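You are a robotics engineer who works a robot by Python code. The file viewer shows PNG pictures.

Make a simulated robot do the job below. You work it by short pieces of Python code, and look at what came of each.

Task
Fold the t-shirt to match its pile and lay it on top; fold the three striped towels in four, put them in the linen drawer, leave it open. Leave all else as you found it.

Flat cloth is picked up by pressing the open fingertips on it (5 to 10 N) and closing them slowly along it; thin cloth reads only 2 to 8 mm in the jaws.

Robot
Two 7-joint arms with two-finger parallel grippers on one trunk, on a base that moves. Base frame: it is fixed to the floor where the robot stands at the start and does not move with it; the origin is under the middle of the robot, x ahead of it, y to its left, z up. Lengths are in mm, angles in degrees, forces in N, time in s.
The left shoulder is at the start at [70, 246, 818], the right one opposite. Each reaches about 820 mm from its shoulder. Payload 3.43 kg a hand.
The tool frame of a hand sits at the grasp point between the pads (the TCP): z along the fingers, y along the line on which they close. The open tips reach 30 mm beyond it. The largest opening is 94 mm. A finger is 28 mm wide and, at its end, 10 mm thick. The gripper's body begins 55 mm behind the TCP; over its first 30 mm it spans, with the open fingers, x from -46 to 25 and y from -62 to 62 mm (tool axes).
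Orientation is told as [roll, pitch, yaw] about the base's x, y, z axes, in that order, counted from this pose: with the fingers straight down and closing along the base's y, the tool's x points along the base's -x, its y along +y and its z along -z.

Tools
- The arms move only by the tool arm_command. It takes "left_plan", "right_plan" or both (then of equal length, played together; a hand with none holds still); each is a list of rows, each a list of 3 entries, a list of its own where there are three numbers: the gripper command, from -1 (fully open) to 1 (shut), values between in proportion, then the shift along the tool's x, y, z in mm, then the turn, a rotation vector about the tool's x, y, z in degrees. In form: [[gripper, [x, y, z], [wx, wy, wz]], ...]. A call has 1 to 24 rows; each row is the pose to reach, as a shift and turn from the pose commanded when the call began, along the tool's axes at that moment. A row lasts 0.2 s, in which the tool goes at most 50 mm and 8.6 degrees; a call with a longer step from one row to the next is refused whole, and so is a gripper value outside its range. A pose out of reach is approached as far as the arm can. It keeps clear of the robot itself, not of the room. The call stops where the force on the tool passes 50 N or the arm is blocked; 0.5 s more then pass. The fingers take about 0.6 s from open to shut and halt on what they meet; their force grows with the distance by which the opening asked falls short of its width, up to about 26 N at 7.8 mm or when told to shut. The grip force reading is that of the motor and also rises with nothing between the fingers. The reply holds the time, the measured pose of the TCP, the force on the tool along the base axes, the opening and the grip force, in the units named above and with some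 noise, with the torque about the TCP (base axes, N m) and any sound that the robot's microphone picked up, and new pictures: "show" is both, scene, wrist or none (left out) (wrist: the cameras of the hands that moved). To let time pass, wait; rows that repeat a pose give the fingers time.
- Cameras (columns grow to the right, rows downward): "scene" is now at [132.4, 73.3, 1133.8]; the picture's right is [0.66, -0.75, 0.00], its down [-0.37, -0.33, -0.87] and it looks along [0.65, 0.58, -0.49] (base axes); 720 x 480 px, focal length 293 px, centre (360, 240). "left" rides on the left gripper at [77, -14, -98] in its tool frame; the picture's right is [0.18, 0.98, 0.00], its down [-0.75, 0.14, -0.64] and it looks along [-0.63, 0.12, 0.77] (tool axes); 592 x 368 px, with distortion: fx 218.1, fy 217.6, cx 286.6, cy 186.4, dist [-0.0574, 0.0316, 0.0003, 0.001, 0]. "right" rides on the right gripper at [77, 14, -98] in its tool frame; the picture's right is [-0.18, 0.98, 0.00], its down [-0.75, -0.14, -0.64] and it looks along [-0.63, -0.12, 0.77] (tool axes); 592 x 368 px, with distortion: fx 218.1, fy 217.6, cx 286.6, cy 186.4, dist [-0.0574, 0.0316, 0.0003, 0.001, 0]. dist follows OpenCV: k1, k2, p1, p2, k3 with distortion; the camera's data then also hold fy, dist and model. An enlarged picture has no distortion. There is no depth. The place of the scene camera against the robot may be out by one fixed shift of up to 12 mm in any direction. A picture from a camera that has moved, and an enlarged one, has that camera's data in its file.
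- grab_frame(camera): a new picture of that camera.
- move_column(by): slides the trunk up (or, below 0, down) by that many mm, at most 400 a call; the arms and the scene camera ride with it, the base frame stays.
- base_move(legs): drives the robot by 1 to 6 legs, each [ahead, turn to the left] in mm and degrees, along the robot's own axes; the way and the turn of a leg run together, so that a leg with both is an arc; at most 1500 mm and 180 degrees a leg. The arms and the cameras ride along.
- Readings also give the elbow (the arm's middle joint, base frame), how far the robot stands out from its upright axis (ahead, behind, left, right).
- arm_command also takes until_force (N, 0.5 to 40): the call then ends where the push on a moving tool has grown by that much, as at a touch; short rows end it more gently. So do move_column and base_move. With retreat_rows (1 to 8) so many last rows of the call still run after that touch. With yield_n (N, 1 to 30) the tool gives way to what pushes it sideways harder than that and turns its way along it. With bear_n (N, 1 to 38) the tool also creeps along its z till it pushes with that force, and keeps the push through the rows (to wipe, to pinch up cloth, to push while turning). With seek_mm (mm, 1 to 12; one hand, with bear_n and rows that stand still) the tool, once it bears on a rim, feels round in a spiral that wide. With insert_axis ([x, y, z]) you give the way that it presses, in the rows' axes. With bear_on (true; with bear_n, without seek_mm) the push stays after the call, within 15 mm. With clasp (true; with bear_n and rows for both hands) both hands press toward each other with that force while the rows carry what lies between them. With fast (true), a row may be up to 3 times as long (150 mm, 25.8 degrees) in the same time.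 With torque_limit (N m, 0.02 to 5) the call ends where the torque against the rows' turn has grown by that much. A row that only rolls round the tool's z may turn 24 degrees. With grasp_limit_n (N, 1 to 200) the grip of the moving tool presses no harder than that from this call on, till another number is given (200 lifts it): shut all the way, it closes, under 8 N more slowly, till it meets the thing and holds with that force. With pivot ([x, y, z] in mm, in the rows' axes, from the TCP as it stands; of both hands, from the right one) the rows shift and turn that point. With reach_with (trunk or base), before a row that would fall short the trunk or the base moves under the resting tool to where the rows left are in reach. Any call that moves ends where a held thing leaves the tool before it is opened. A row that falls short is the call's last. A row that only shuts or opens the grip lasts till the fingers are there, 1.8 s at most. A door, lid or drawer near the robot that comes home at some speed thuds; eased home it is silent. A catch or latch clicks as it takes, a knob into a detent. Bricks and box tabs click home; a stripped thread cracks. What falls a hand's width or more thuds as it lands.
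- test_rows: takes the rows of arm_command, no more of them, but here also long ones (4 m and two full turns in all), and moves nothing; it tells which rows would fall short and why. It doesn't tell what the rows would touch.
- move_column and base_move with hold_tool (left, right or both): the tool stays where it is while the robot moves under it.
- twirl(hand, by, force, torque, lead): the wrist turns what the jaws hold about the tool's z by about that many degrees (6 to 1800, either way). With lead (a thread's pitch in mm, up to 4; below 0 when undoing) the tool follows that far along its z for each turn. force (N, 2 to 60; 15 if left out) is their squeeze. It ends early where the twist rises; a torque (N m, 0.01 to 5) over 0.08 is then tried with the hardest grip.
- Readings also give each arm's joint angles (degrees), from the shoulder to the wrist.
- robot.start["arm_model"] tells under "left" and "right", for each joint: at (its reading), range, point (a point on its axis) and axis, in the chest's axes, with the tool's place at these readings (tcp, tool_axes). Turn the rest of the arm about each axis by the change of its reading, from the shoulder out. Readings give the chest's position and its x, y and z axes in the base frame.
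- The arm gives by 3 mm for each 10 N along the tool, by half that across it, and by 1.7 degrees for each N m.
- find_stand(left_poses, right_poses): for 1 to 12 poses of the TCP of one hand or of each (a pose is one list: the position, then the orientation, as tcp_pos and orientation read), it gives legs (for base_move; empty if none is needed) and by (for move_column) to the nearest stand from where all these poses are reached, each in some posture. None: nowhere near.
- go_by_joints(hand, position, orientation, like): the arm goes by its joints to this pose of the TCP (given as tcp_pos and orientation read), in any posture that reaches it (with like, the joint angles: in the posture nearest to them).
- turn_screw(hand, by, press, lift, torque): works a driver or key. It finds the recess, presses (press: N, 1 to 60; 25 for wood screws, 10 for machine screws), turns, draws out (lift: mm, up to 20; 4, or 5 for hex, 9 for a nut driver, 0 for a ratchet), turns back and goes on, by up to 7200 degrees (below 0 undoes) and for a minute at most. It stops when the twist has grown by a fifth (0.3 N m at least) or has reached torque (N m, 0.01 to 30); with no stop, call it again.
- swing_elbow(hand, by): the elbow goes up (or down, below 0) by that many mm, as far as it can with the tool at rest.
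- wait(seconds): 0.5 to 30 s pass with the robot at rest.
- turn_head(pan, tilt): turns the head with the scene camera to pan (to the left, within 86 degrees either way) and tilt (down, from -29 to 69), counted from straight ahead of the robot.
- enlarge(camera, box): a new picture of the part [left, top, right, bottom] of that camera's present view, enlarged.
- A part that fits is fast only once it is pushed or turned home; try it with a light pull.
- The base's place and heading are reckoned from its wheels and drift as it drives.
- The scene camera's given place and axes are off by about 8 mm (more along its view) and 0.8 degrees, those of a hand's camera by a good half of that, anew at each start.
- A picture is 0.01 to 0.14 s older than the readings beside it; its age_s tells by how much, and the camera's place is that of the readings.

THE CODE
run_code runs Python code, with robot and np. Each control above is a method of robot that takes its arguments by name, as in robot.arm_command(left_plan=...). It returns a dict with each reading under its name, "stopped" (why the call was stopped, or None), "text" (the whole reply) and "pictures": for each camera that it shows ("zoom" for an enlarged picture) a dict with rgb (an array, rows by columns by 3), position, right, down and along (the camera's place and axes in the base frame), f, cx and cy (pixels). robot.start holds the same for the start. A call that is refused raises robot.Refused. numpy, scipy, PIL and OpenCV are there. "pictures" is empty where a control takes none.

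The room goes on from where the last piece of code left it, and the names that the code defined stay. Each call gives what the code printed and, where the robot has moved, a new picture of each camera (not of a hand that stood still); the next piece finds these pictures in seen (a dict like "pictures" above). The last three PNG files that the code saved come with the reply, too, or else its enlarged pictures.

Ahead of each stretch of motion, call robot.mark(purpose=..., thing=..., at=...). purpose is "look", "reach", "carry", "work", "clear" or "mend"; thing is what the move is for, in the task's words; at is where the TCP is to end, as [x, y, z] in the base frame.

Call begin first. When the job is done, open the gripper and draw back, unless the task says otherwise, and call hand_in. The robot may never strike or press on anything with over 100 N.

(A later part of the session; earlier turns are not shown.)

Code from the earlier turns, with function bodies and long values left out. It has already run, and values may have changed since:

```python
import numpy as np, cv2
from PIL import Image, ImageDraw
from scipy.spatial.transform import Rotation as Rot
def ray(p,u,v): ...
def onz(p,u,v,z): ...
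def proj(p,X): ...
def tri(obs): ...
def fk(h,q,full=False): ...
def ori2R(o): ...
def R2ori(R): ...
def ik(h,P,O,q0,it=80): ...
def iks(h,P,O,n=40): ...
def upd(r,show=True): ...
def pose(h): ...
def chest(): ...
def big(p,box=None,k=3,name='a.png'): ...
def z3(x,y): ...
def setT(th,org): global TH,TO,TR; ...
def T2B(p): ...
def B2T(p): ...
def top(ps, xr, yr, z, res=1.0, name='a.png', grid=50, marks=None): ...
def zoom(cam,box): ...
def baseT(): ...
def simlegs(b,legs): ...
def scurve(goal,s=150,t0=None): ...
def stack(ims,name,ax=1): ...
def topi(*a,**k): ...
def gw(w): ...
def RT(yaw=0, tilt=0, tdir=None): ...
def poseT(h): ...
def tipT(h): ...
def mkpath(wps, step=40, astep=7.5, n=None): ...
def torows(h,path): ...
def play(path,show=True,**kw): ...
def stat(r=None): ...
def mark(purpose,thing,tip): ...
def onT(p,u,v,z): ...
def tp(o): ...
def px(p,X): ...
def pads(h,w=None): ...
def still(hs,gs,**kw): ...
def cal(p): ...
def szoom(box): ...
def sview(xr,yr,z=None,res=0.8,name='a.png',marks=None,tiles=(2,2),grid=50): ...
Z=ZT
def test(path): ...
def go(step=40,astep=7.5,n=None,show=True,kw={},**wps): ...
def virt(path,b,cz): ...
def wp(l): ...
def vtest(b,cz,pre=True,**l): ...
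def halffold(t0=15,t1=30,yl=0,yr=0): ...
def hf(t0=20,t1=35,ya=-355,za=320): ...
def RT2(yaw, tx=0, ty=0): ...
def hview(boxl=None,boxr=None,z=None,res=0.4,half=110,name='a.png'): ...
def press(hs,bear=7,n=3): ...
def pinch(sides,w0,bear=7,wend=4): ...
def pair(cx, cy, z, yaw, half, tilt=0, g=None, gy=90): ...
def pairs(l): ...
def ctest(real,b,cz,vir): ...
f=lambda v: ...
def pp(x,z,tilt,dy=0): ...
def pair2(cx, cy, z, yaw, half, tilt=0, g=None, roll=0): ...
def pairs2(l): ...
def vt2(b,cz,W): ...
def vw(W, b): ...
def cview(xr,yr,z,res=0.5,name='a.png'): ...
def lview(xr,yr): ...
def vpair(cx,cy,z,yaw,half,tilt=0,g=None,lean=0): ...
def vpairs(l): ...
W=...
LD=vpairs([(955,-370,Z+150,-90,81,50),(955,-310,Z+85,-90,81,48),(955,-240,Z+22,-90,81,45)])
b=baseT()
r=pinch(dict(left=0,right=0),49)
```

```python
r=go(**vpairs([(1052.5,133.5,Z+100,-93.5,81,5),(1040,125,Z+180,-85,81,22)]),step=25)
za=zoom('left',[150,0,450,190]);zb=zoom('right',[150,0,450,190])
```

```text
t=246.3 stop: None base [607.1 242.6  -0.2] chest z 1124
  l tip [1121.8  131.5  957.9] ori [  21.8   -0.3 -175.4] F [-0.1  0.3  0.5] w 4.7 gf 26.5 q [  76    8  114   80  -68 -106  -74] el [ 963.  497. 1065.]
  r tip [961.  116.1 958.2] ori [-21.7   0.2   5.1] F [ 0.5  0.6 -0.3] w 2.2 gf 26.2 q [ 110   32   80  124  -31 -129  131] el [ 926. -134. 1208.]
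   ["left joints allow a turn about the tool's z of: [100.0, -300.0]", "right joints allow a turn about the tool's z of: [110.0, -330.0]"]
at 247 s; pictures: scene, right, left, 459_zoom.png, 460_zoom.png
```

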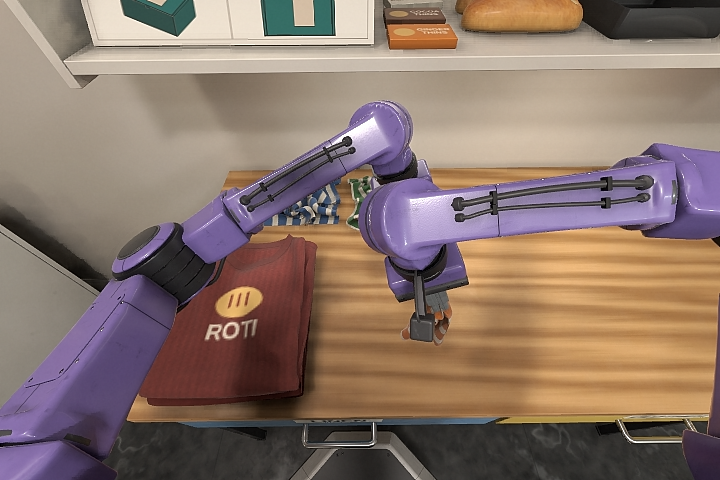

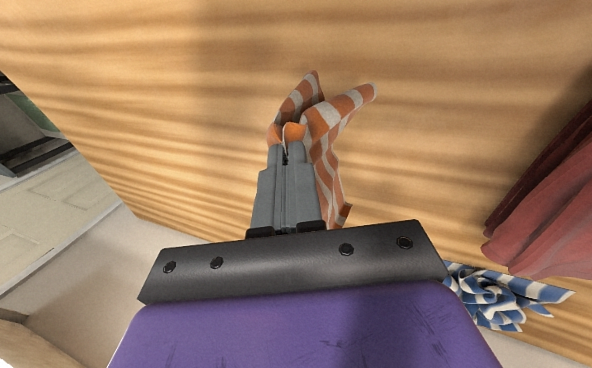

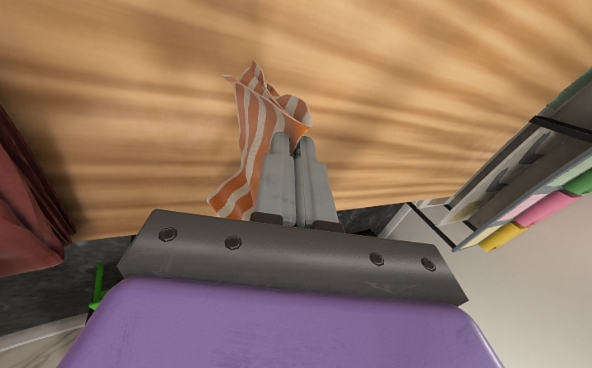

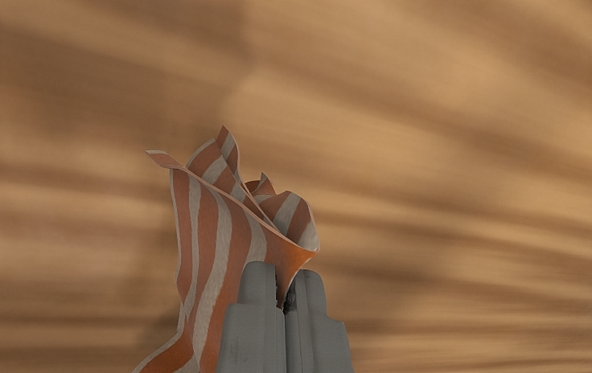

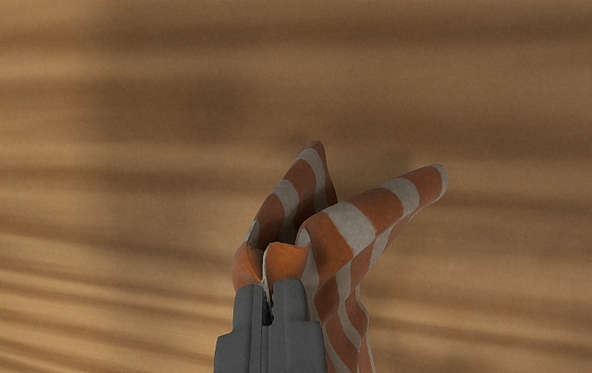

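```python
b=baseT()
LD=vpairs([(953,-405,Z+160,-90,81,50),(953,-410,Z+122,-90,81,52),(953,-345,Z+108,-90,81,50),(953,-285,Z+62,-90,81,47),(953,-240,Z+20,-90,81,45)])
t=vt2((b[0],b[1],-55),1124,LD);print(t);assert 'every' in t
mark('carry','orange striped towel, folded',[1034,-240,Z+20])
r=upd(robot.base_move(legs=[[0,-55]]),False);stat(r)
r=go(**{h:LD[h][:3] for h in LD},step=24,astep=6)
za=zoom('left',[150,0,450,190]);zb=zoom('right',[150,0,450,190])
```

```text
every row is in reach
t=252.1 stop: None base [609.2 239.5 -54.7] chest z 1124
  l tip [ 819.2 -239.6  958.1] ori [ 21.8   0.1 130.4] F [-0.   0.8  0. ] w 4.7 gf 25.7 q [  76    8  114   81  -68 -106  -74] el [1025.  101. 1066.]
  r tip [ 713.3 -117.9  957.7] ori [-21.8   0.2 -49.7] F [ 0.5 -0.4  0.2] w 2.2 gf 25.9 q [ 110   32   80  124  -31 -128  131] el [ 490. -235. 1209.]
t=256.8 stop: None base [609.2 239.5 -54.7] chest z 1124
  l tip [1033.8 -344.9  889.1] ori [  50.1    0.  -179.9] F [ 0.1 -1.1 -0.2] w 4.7 gf 25.9 q [  63   20  116   71 -114  -55  -64] el [1057.  158. 1009.]
  r tip [ 872.1 -345.3  888.8] ori [-49.8   0.1   0.1] F [0.1 0.1 1.3] w 2.2 gf 26.4 q [  80   22   87   90 -107 -119   55] el [ 544. -231. 1075.]
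   ["left joints allow a turn about the tool's z of: [110.0, -240.0]", "right joints allow a turn about the tool's z of: [150.0, -230.0]"]
at 257 s; pictures: scene, right, left, 466_zoom.png, 467_zoom.png
```

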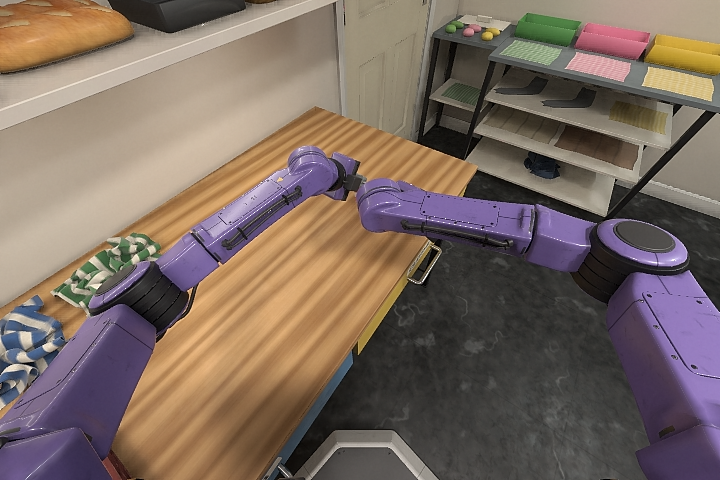

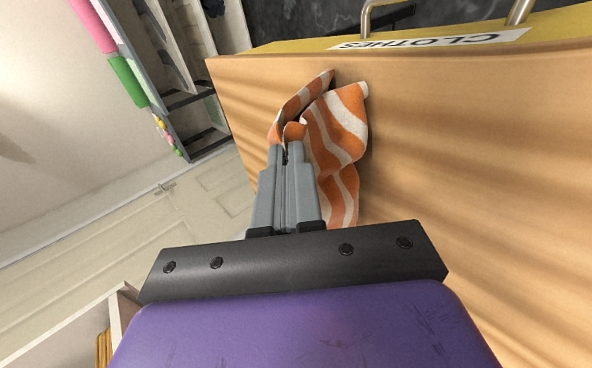

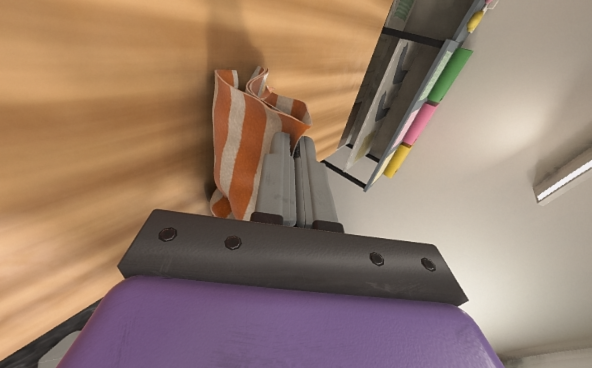

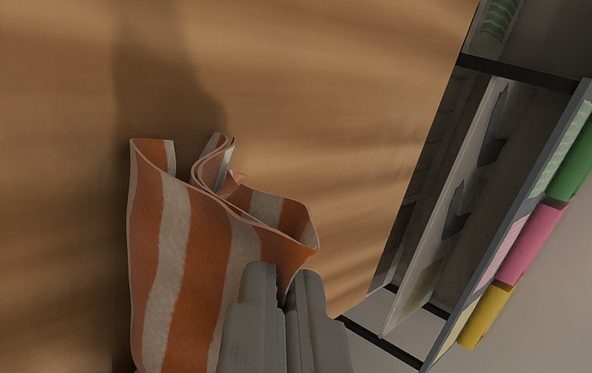

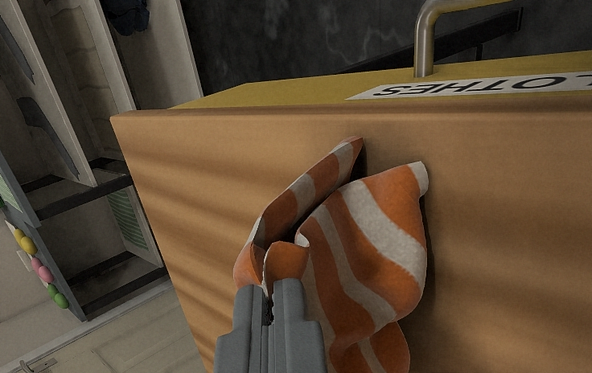

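```python
Sa=dict(seen)
for n,(u,v) in dict(lowcorner=(425,175),bulge=(425,285),upcorner=(360,138)).items(): print(n,onT(zb,u,v,Z+3),onT(zb,u,v,Z+20))
for n,(u,v) in dict(low_bend=(131,140),low_end=(172,141),up_bend=(192,175),up_end=(225,134)).items(): print(n,onT(za,u,v,Z+3),onT(za,u,v,Z+15))
zb2=zoom('right',[255,55,395,240]);za2=zoom('left',[195,50,335,230])
```

```text
lowcorner [ 863.4 -354.3  784. ] [ 856.8 -343.1  801. ]
bulge [ 920.2 -351.   784. ] [ 908.2 -340.1  801. ]
upcorner [ 849.2 -392.   784. ] [ 844.  -377.2  801. ]
low_bend [1058.2 -362.   784. ] [1061.9 -353.4  796. ]
low_end [1056.9 -385.5  784. ] [1060.6 -375.3  796. ]
up_bend [1039.6 -400.   784. ] [1044.5 -388.8  796. ]
up_end [1059.  -422.2  784. ] [1062.6 -409.5  796. ]
at 257 s; pictures: 469_zoom.png, 470_zoom.png
```

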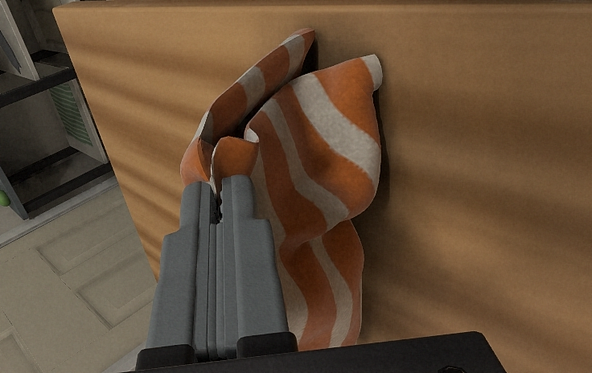

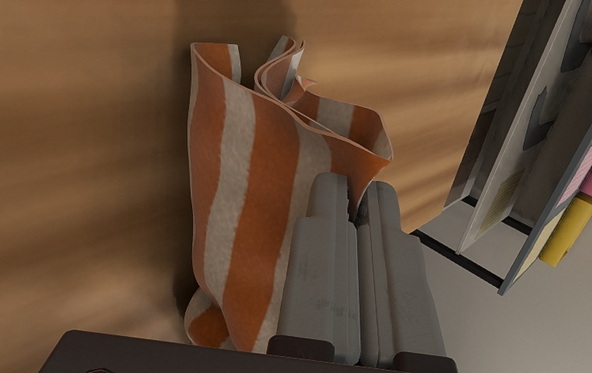

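```python
r=go(**vpairs([(953,-305,Z+100,-90,81.5,50),(953,-262,Z+62,-90,81.5,47),(953,-232,Z+24,-90,81.5,45)]),step=18,astep=6)
zb2=zoom('right',[150,30,400,230]);za2=zoom('left',[170,30,420,230])
```

```text
t=259.6 stop: None base [609.2 239.5 -54.7] chest z 1124
  l tip [1034.7 -231.9  805.2] ori [ 45.    0.1 179.8] F [-0.7 -0.9 -0.4] w 4.7 gf 25.7 q [  51   37  114   93 -119  -54  -57] el [1090.  255.  977.]
  r tip [ 872.2 -231.6  805.2] ori [-45.2  -0.1  -0.3] F [1.1 0.1 1.4] w 2.2 gf 26.0 q [  72   14   82   94 -103 -127   74] el [ 572. -207. 1032.]
   ["left joints allow a turn about the tool's z of: [200.0, -240.0]", "right joints allow a turn about the tool's z of: [140.0, -240.0]"]
at 260 s; pictures: scene, right, left, 473_zoom.png, 474_zoom.png
```

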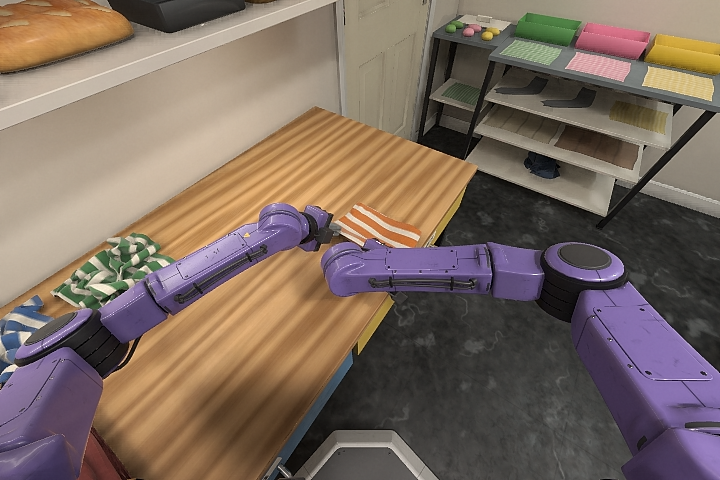

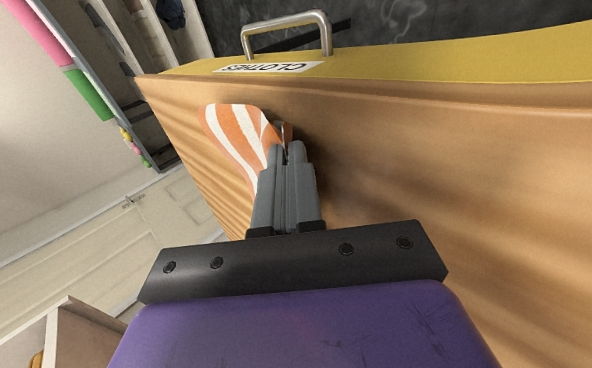

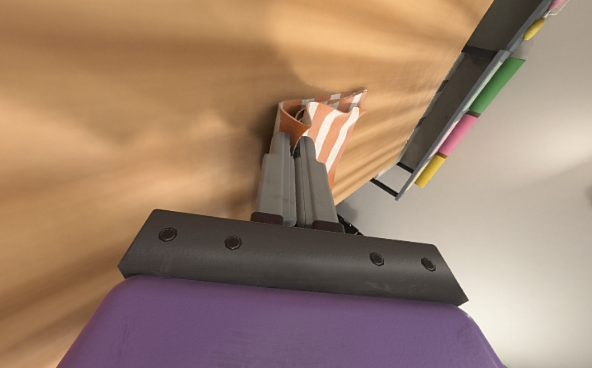

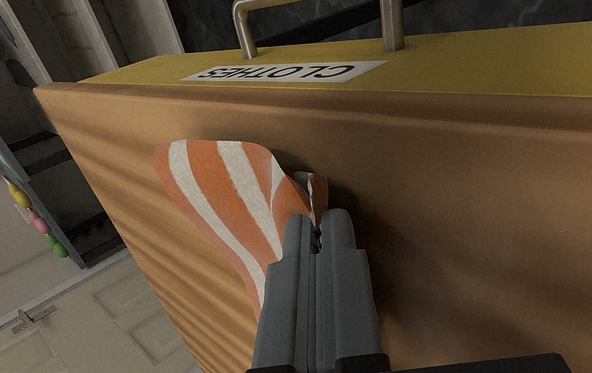

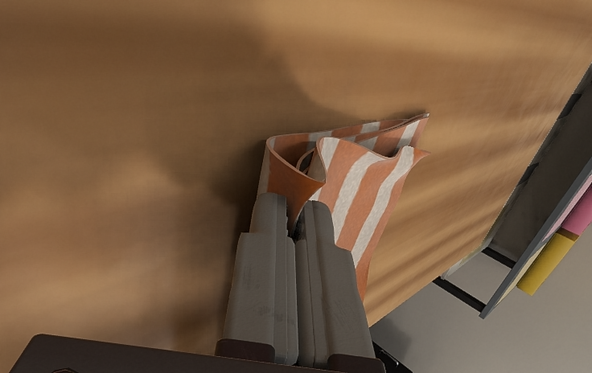

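```python
mark('clear','orange striped towel',[1020,-90,Z+120])
r=go(**vpairs([(953,-228,Z+20,-90,81.5,45)]),show=False)
r=still(['left','right'],[gw(22)])
r=go(left=[([1035,-185,Z+28],),([1040,-110,Z+120],RT(-165,15,-75),gw(38))],right=[([872,-185,Z+28],),([770,-170,Z+120],RT(20,15,-60),gw(38))],step=28)
cview((800,1120),(-420,-120),Z+8,0.4,'b.png');zs=szoom([320,180,450,290])
```

```text
t=267.5 stop: None base [609.1 239.5 -54.7] chest z 1124
  l tip [1040.7 -109.8  901.2] ori [  14.8   -0.1 -165.2] F [-0.7 -0.3 -0.7] w 37.8 gf 0.0 q [  69   45  113  107  -76 -109  -19] el [1124.  261. 1053.]
  r tip [ 770.3 -169.8  901.5] ori [-14.8  -2.9  20.4] F [-0.8  0.2  0.9] w 37.5 gf 0.0 q [  74   44  104  127  -72 -120   46] el [ 432. -245. 1067.]
   ["left joints allow a turn about the tool's z of: [160.0, -190.0]", "right joints allow a turn about the tool's z of: [130.0, -230.0]"]
at 268 s; pictures: scene, right, left, b.png
```

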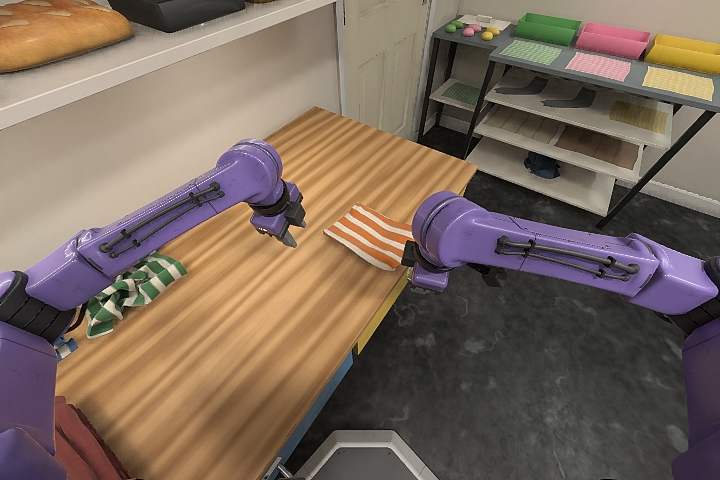

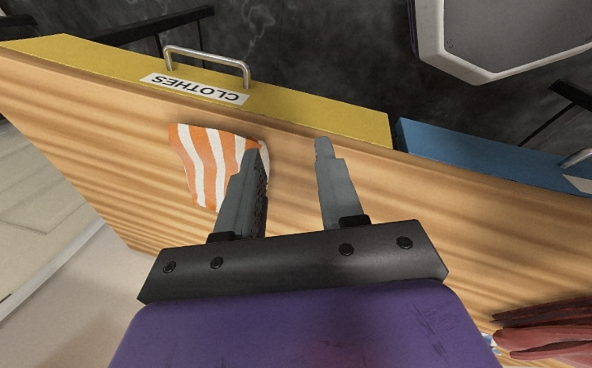

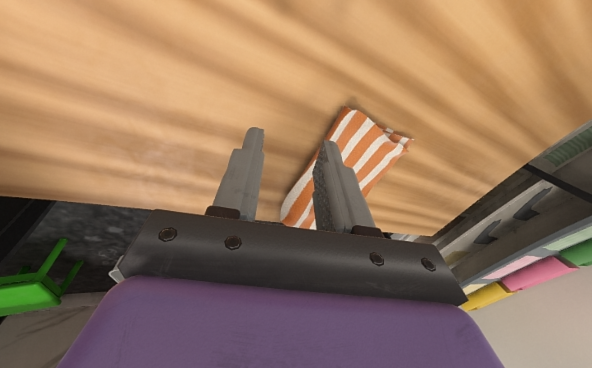

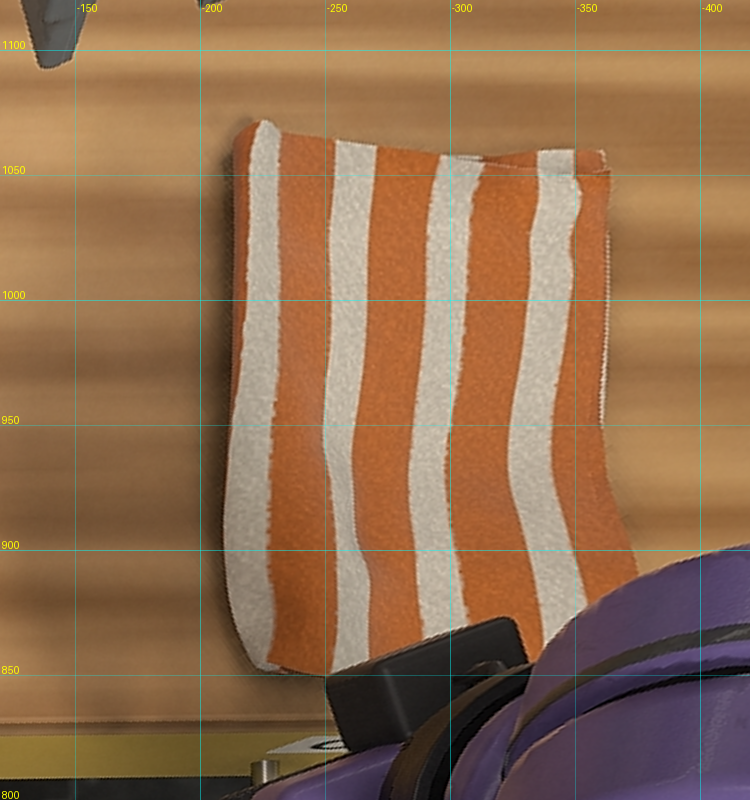

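```python
zb2=zoom('right',[155,105,285,215]);za2=zoom('left',[270,90,430,240]);zg=szoom([70,235,210,350])
```

```text
at 268 s; pictures: 485_zoom.png, 486_zoom.png, 487_zoom.png
```

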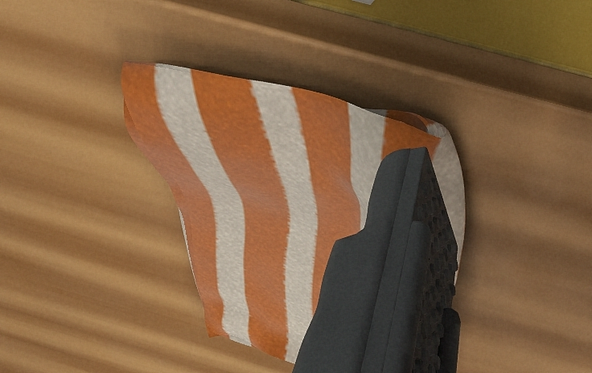

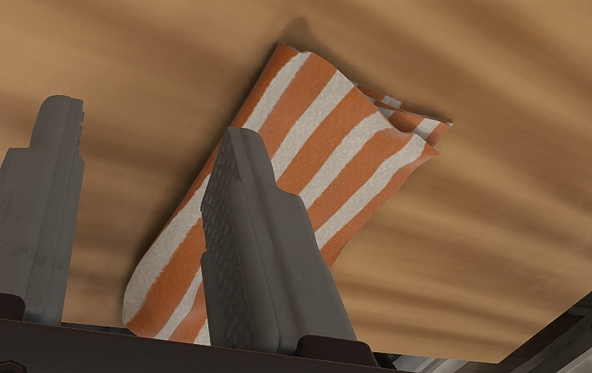

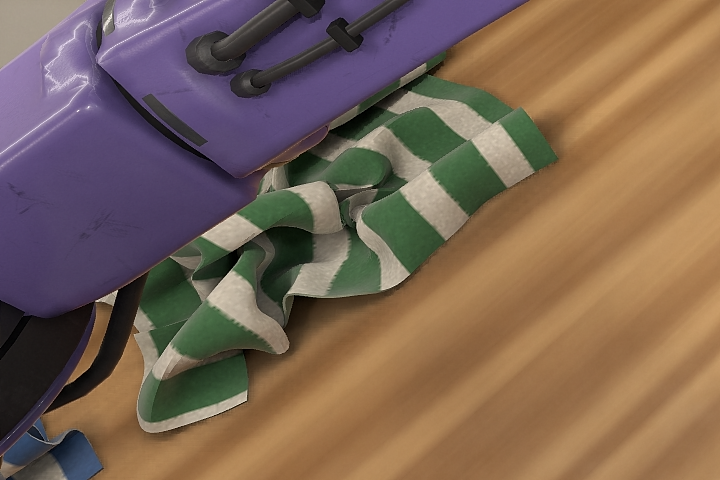

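```python
goal=(675,240,0)
W=vw(dict(left=[([1150,240,Z+100],RT(-100,5,0),gw(38))],right=[([1150,70,Z+100],RT(88,5,0),gw(38))]),goal)
mark('reach','green striped towel: near corners',[1270,240,Z+30])
r=go(**W,show=False)
b=baseT()
r=upd(robot.base_move(legs=[[0,float(-b[2])],[66,0]]),False);stat(r)
ps=sview((1200,1540),(20,540),res=0.4,z=Z+3,tiles=(1,2))
```

```text
t=273.5 stop: None base [673.4 236.9   0.4] chest z 1124
  l tip [1152.1  241.4  880.5] ori [  4.8   1.  -99.8] F [-0.4 -0.4  0.2] w 37.8 gf 0.0 q [  77   19  100   97  -67 -118   15] el [1021.  556. 1066.]
  r tip [1152.3   70.8  880.4] ori [-4.5 -0.1 88. ] F [ 0.   0.3 -0.1] w 37.5 gf 0.1 q [  69   49  110  113  -65 -118   13] el [ 948. -206. 1059.]
at 273 s; pictures: scene, right, left, a.png
```

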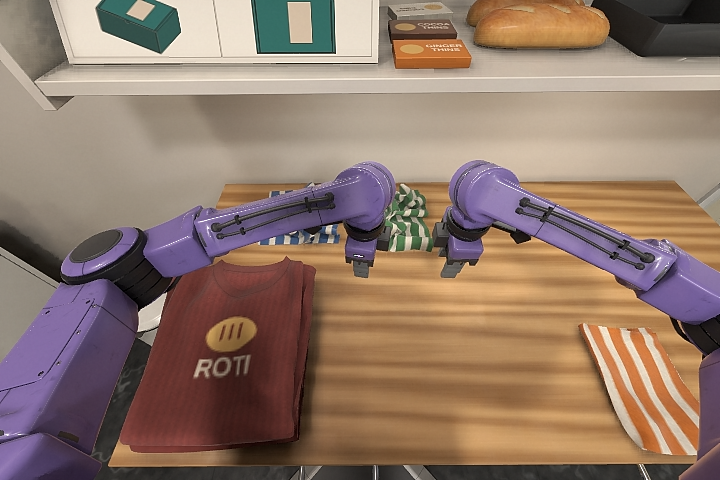

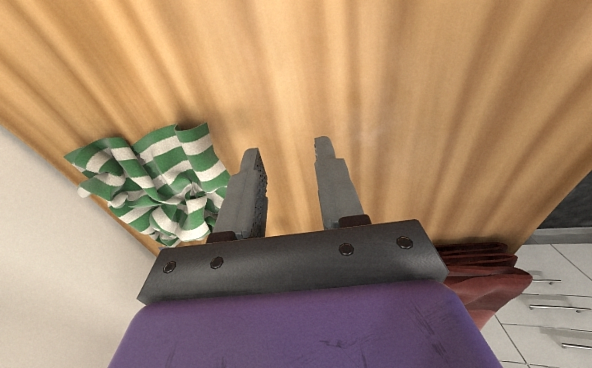

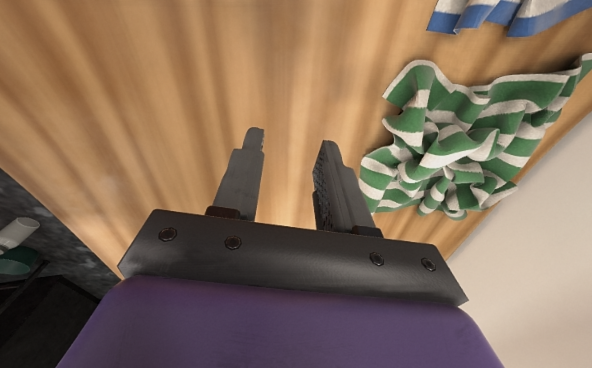

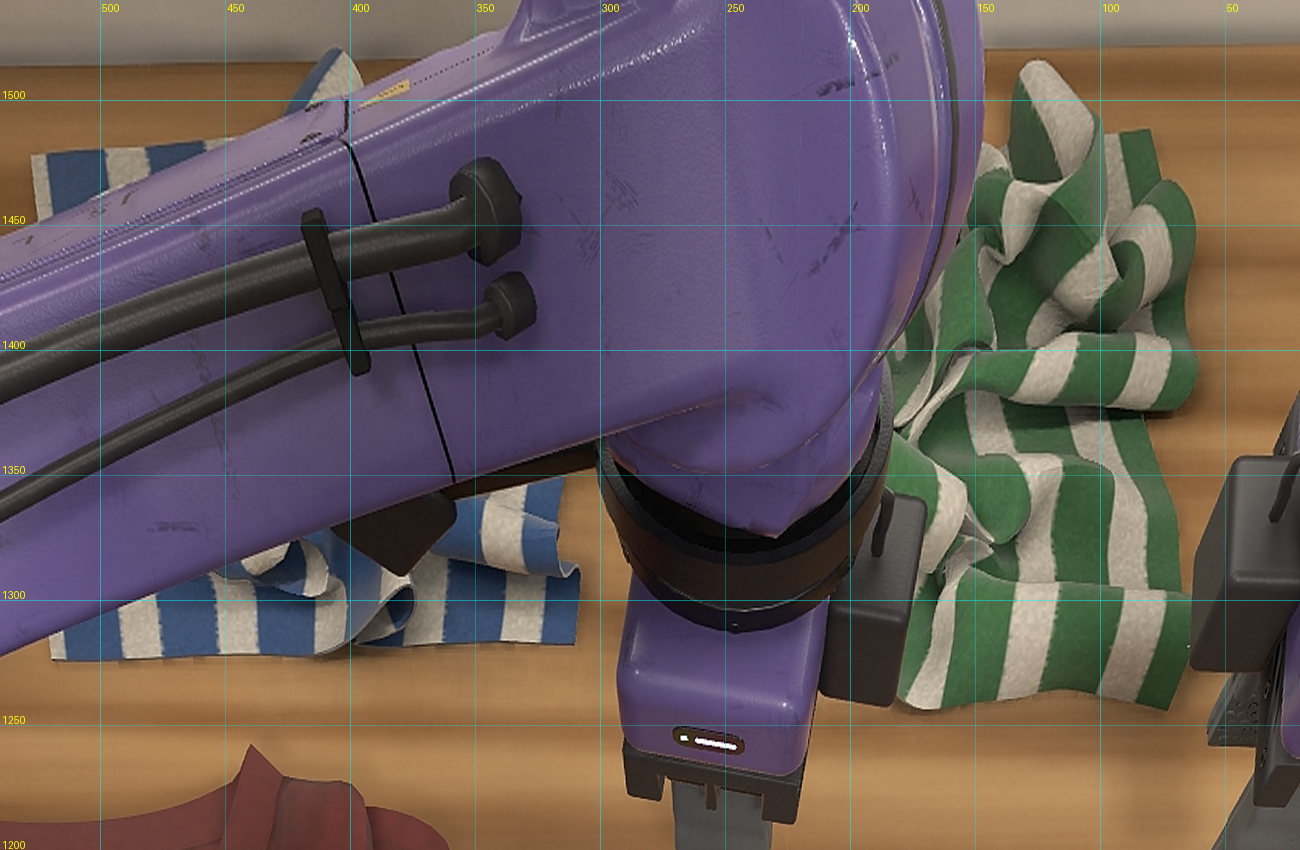

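```python
Sg=dict(seen)
zgl=zoom('left',[350,45,490,200]);zgr=zoom('right',[140,105,250,215])
stack([topi([zgl],(1220,1360),(160,310),Z+2,0.22),topi([zgr],(1220,1360),(40,190),Z+2,0.22)],'a.png')
Image.fromarray(zgl['rgb']).resize((zgl['rgb'].shape[1]*2,zgl['rgb'].shape[0]*2),Image.LANCZOS).save('b.png')
Image.fromarray(zgr['rgb']).resize((zgr['rgb'].shape[1]*2,zgr['rgb'].shape[0]*2),Image.LANCZOS).save('c.png')
```

```text
at 273 s; pictures: a.png, b.png, c.png
```

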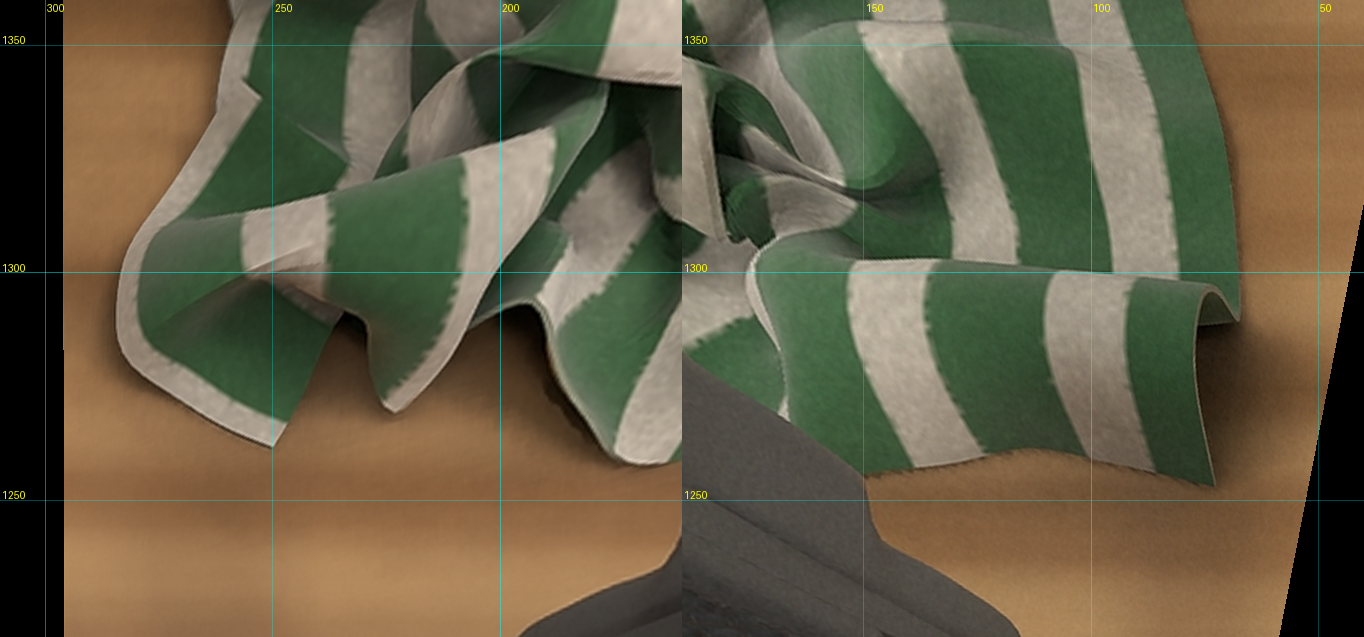

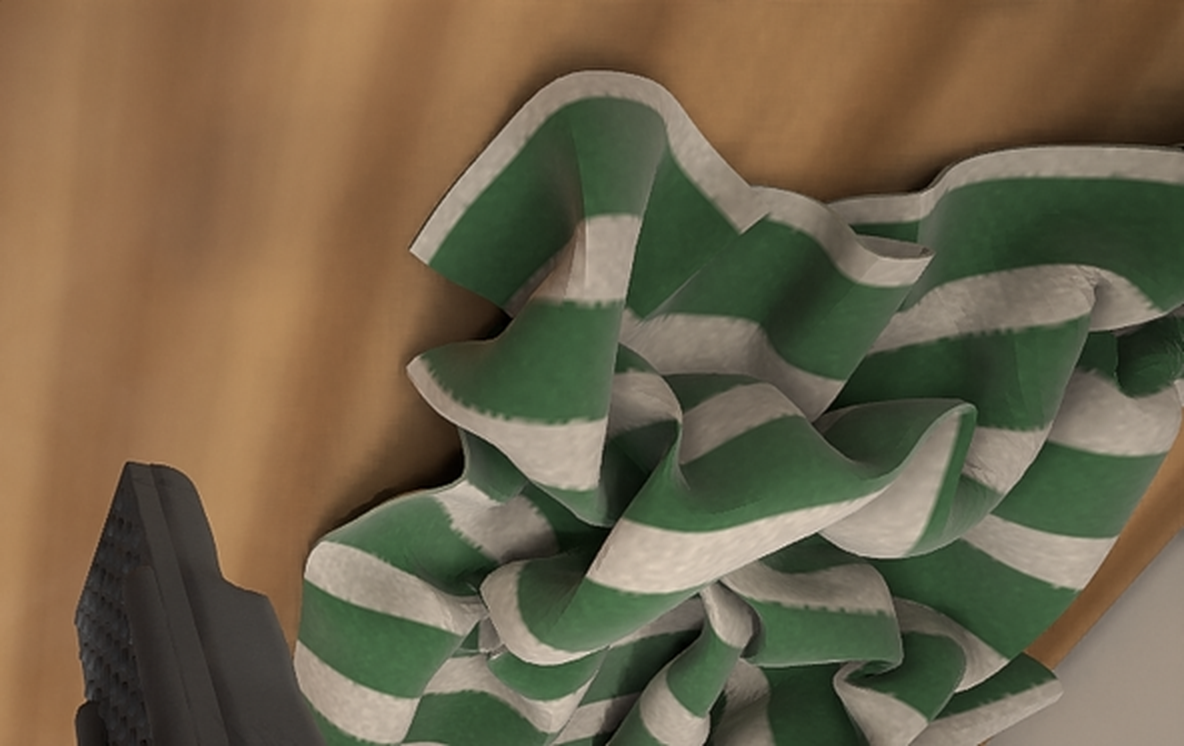

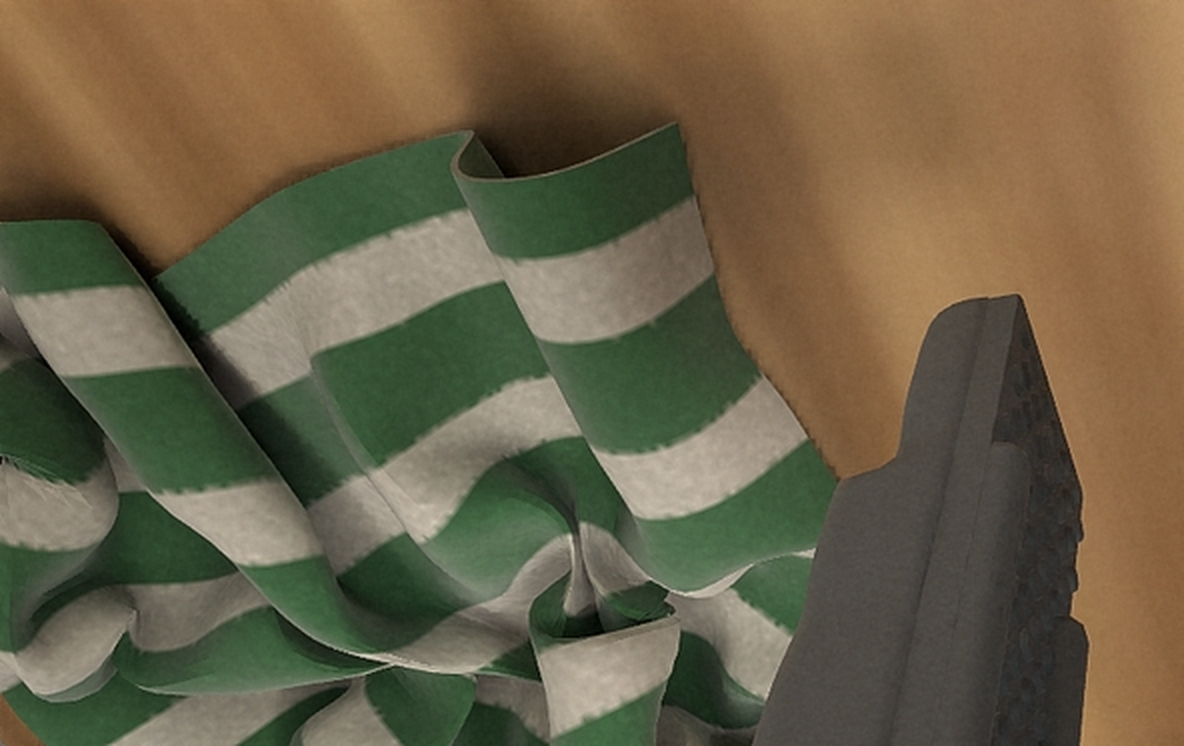

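```python
print('overhang tip',tp([(zg,287,349),(zgl,409/2,368/2)]))
print('corner',tp([(zg,247,400),(zgl,410/2,249/2)]))
print('border bend',tp([(zg,148,431),(zgl,575/2,72/2)]))
print('ridge white',tp([(zg,160,378),(zgl,585/2,218/2)]))
zs=szoom([385,215,445,260])
print('arch top',tp([(zg,521,108),(zgr,460/2,168/2)]),'corner',tp([(zg,558,159),(zgr,678/2,123/2)]))
```

```text
overhang tip (array([1273.7,  220.2,  778. ]), [0.8, 0.8])
corner (array([1267.2,  247.2,  774.1]), [0.6, 0.6])
border bend (array([1289.5,  283.4,  777.3]), [0.0, 0.0])
ridge white (array([1287.6,  261.3,  801.8]), [0.9, 0.9])
arch top (array([1272.1,   62.6,  815.2]), [0.9, 0.9]) corner (array([1246.3,   68.9,  794.3]), [0.2, 0.2])
at 273 s; pictures: 497_zoom.png
```

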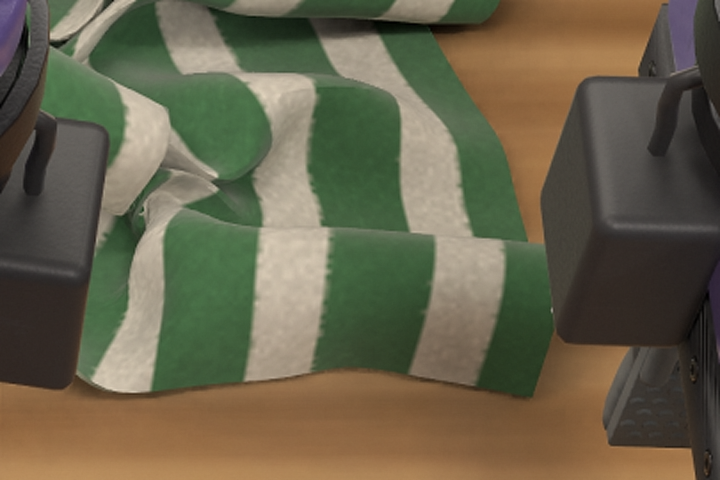

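```python
r=go(left=[([1240,250,Z+70],RT(-66,2,30),gw(32)),([1267,253,Z+42],RT(-60,1.5,30))],right=[([1235,84,Z+70],RT(88,2,0)),([1254,87,Z+45],RT(88,1.5,0))],step=28)
hview(z=Z+2,half=70,res=0.27)
```

```text
t=275.3 stop: None base [673.4 236.9   0.4] chest z 1125
  l tip [1265.7  253.2  824. ] ori [  1.6   0.1 -60. ] F [-0.1 -0.8  0.5] w 31.6 gf 0.1 q [  76    6   99   58  -73 -108   25] el [1027.  491. 1059.]
  r tip [1252.7   87.1  827. ] ori [-1.8  0.1 87.9] F [-0.3  0.1  0.4] w 37.5 gf 0.1 q [  67   32  110   81  -74 -114   -5] el [ 993. -132. 1033.]
   ["left joints allow a turn about the tool's z of: [200.0, -150.0]", "right joints allow a turn about the tool's z of: [180.0, -170.0]"]
at 275 s; pictures: scene, right, left, a.png
```

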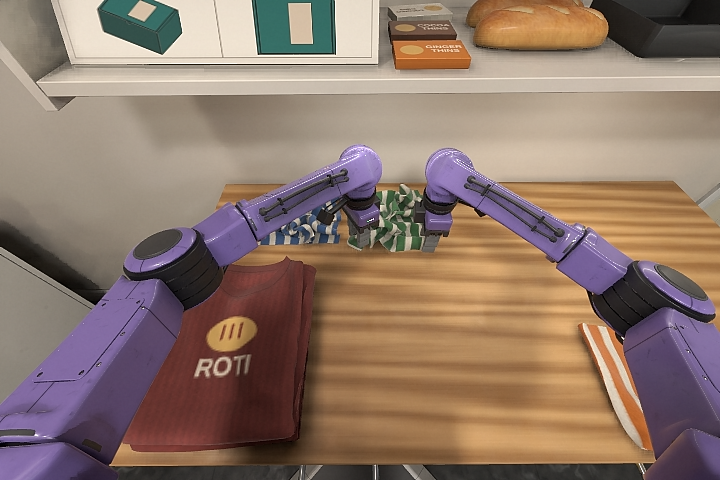

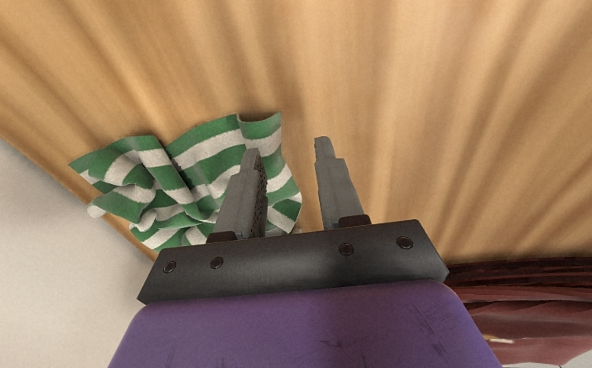

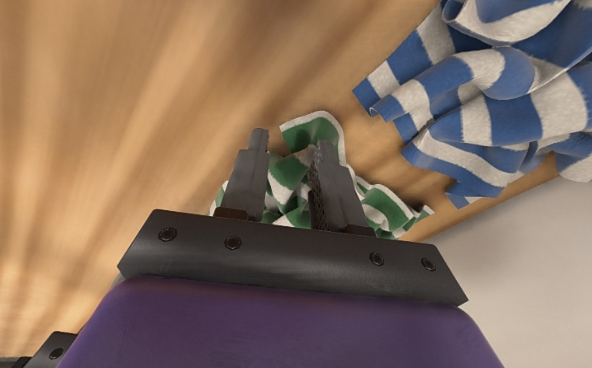

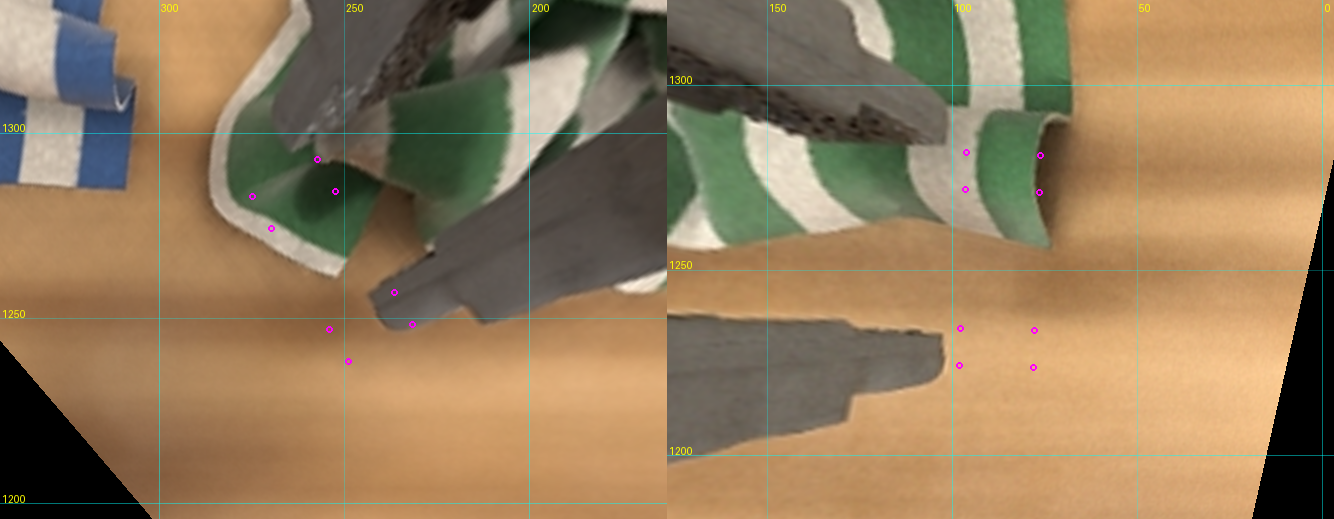

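```python
mark('work','green striped towel: pinch two corners',[1269,255,Z+2])
r=go(left=[([1269,255,Z+4],)],right=[([1259,86,Z+4],)],step=12,show=False)
r=press(['left','right']);stat(r)
za=zoom('left',[220,80,380,200]);zb=zoom('right',[210,80,370,200])
```

```text
t=277.5 stop: None base [673.4 236.9   0.4] chest z 1124
  l tip [1269.5  255.   781.9] ori [  1.7   0.  -60.1] F [ 0.4 -1.   7.7] w 31.6 gf 0.0 q [  73    4   96   53  -77 -101   20] el [1024.  481. 1044.]
  r tip [1259.8   85.6  781.3] ori [-2.1  0.1 87.9] F [1.2 0.  7.2] w 37.5 gf 0.1 q [  63   30  109   76  -81 -107  -11] el [ 990. -123. 1014.]
   ["left joints allow a turn about the tool's z of: [190.0, -150.0]", "right joints allow a turn about the tool's z of: [180.0, -160.0]"]
at 278 s; pictures: scene, right, left, 506_zoom.png, 507_zoom.png
```

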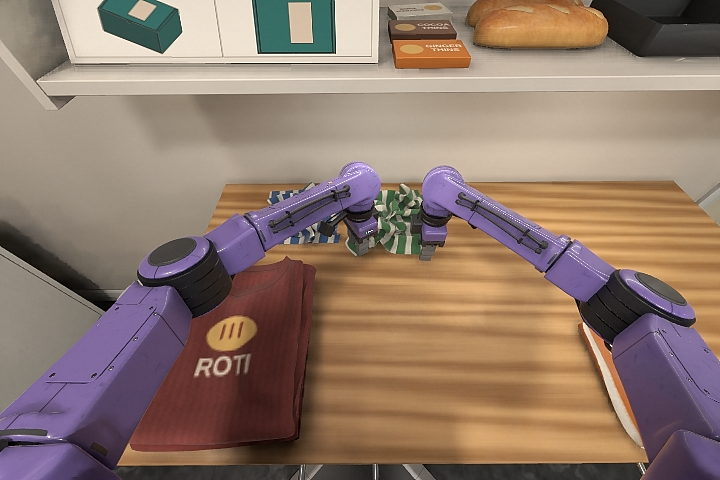

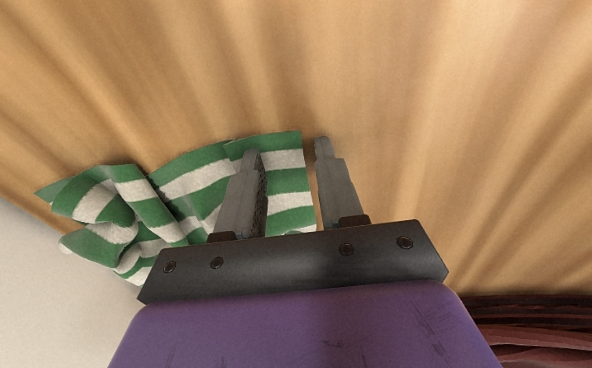

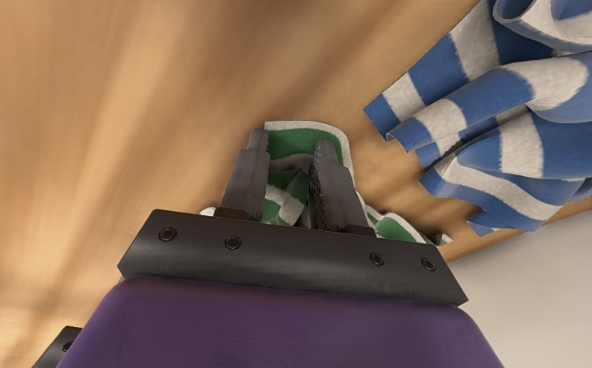

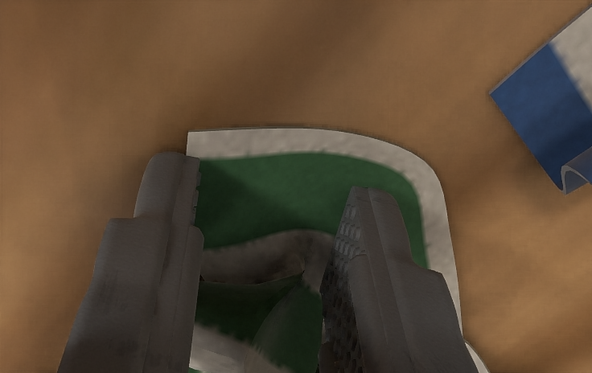

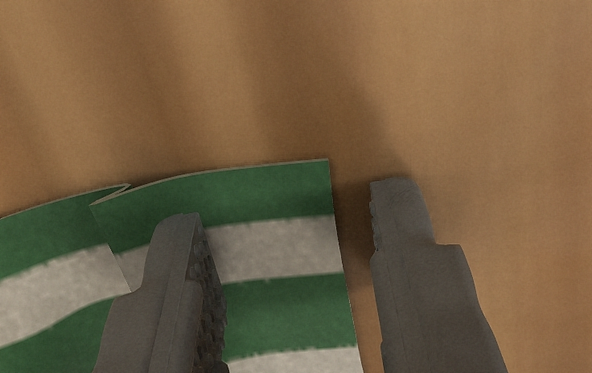

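```python
r=pinch(dict(left=1,right=-1),34,wend=4)
mark('work','green striped towel: lift and spread',[1130,270,Z+120])
r=go(left=[([1272,260,Z+25],),([1200,262,Z+70],RT(-80,8,0)),([1130,268,Z+130],RT(-90,15,0))],right=[([1268,84,Z+25],),([1200,65,Z+70],RT(90,8,0)),([1130,48,Z+130],RT(90,15,0))],step=22)
za=zoom('left',[200,40,440,210]);zb=zoom('right',[150,40,390,210])
```

```text
t=279.1 stop: None base [673.4 236.9   0.4] chest z 1124
  l tip [1281.7  261.6  781.9] ori [  1.4  -0.3 -60.3] F [-2.4 -1.   7. ] w 4.0 gf 3.2 q [  74    3   97   48  -76 -100   16] el [1024.  474. 1046.]
  r tip [1273.4   85.3  781.6] ori [-1.8  0.  87.9] F [-1.6 -0.2  6.1] w 3.7 gf 2.8 q [  65   27  109   71  -81 -106  -14] el [ 997. -111. 1018.]
   ["left joints allow a turn about the tool's z of: [180.0, -160.0]", "right joints allow a turn about the tool's z of: [190.0, -150.0]"]
t=281.7 stop: None base [673.4 236.9   0.4] chest z 1125
  l tip [1131.2  268.   906.6] ori [ 15.    0.4 -89.6] F [ 0.3 -1.5 -0.5] w 2.5 gf 26.0 q [  84   27   95  113  -72 -114   31] el [1013.  595. 1099.]
  r tip [1131.4   48.1  907.8] ori [-14.7  -0.   89.9] F [-0.  -0.1  0.2] w 2.5 gf 26.2 q [  69   60  111  128  -73 -113   11] el [ 911. -241. 1075.]
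   ["left joints allow a turn about the tool's z of: [210.0, -150.0]", "right joints allow a turn about the tool's z of: [160.0, -190.0]"]
at 282 s; pictures: scene, right, left, 512_zoom.png, 513_zoom.png
```

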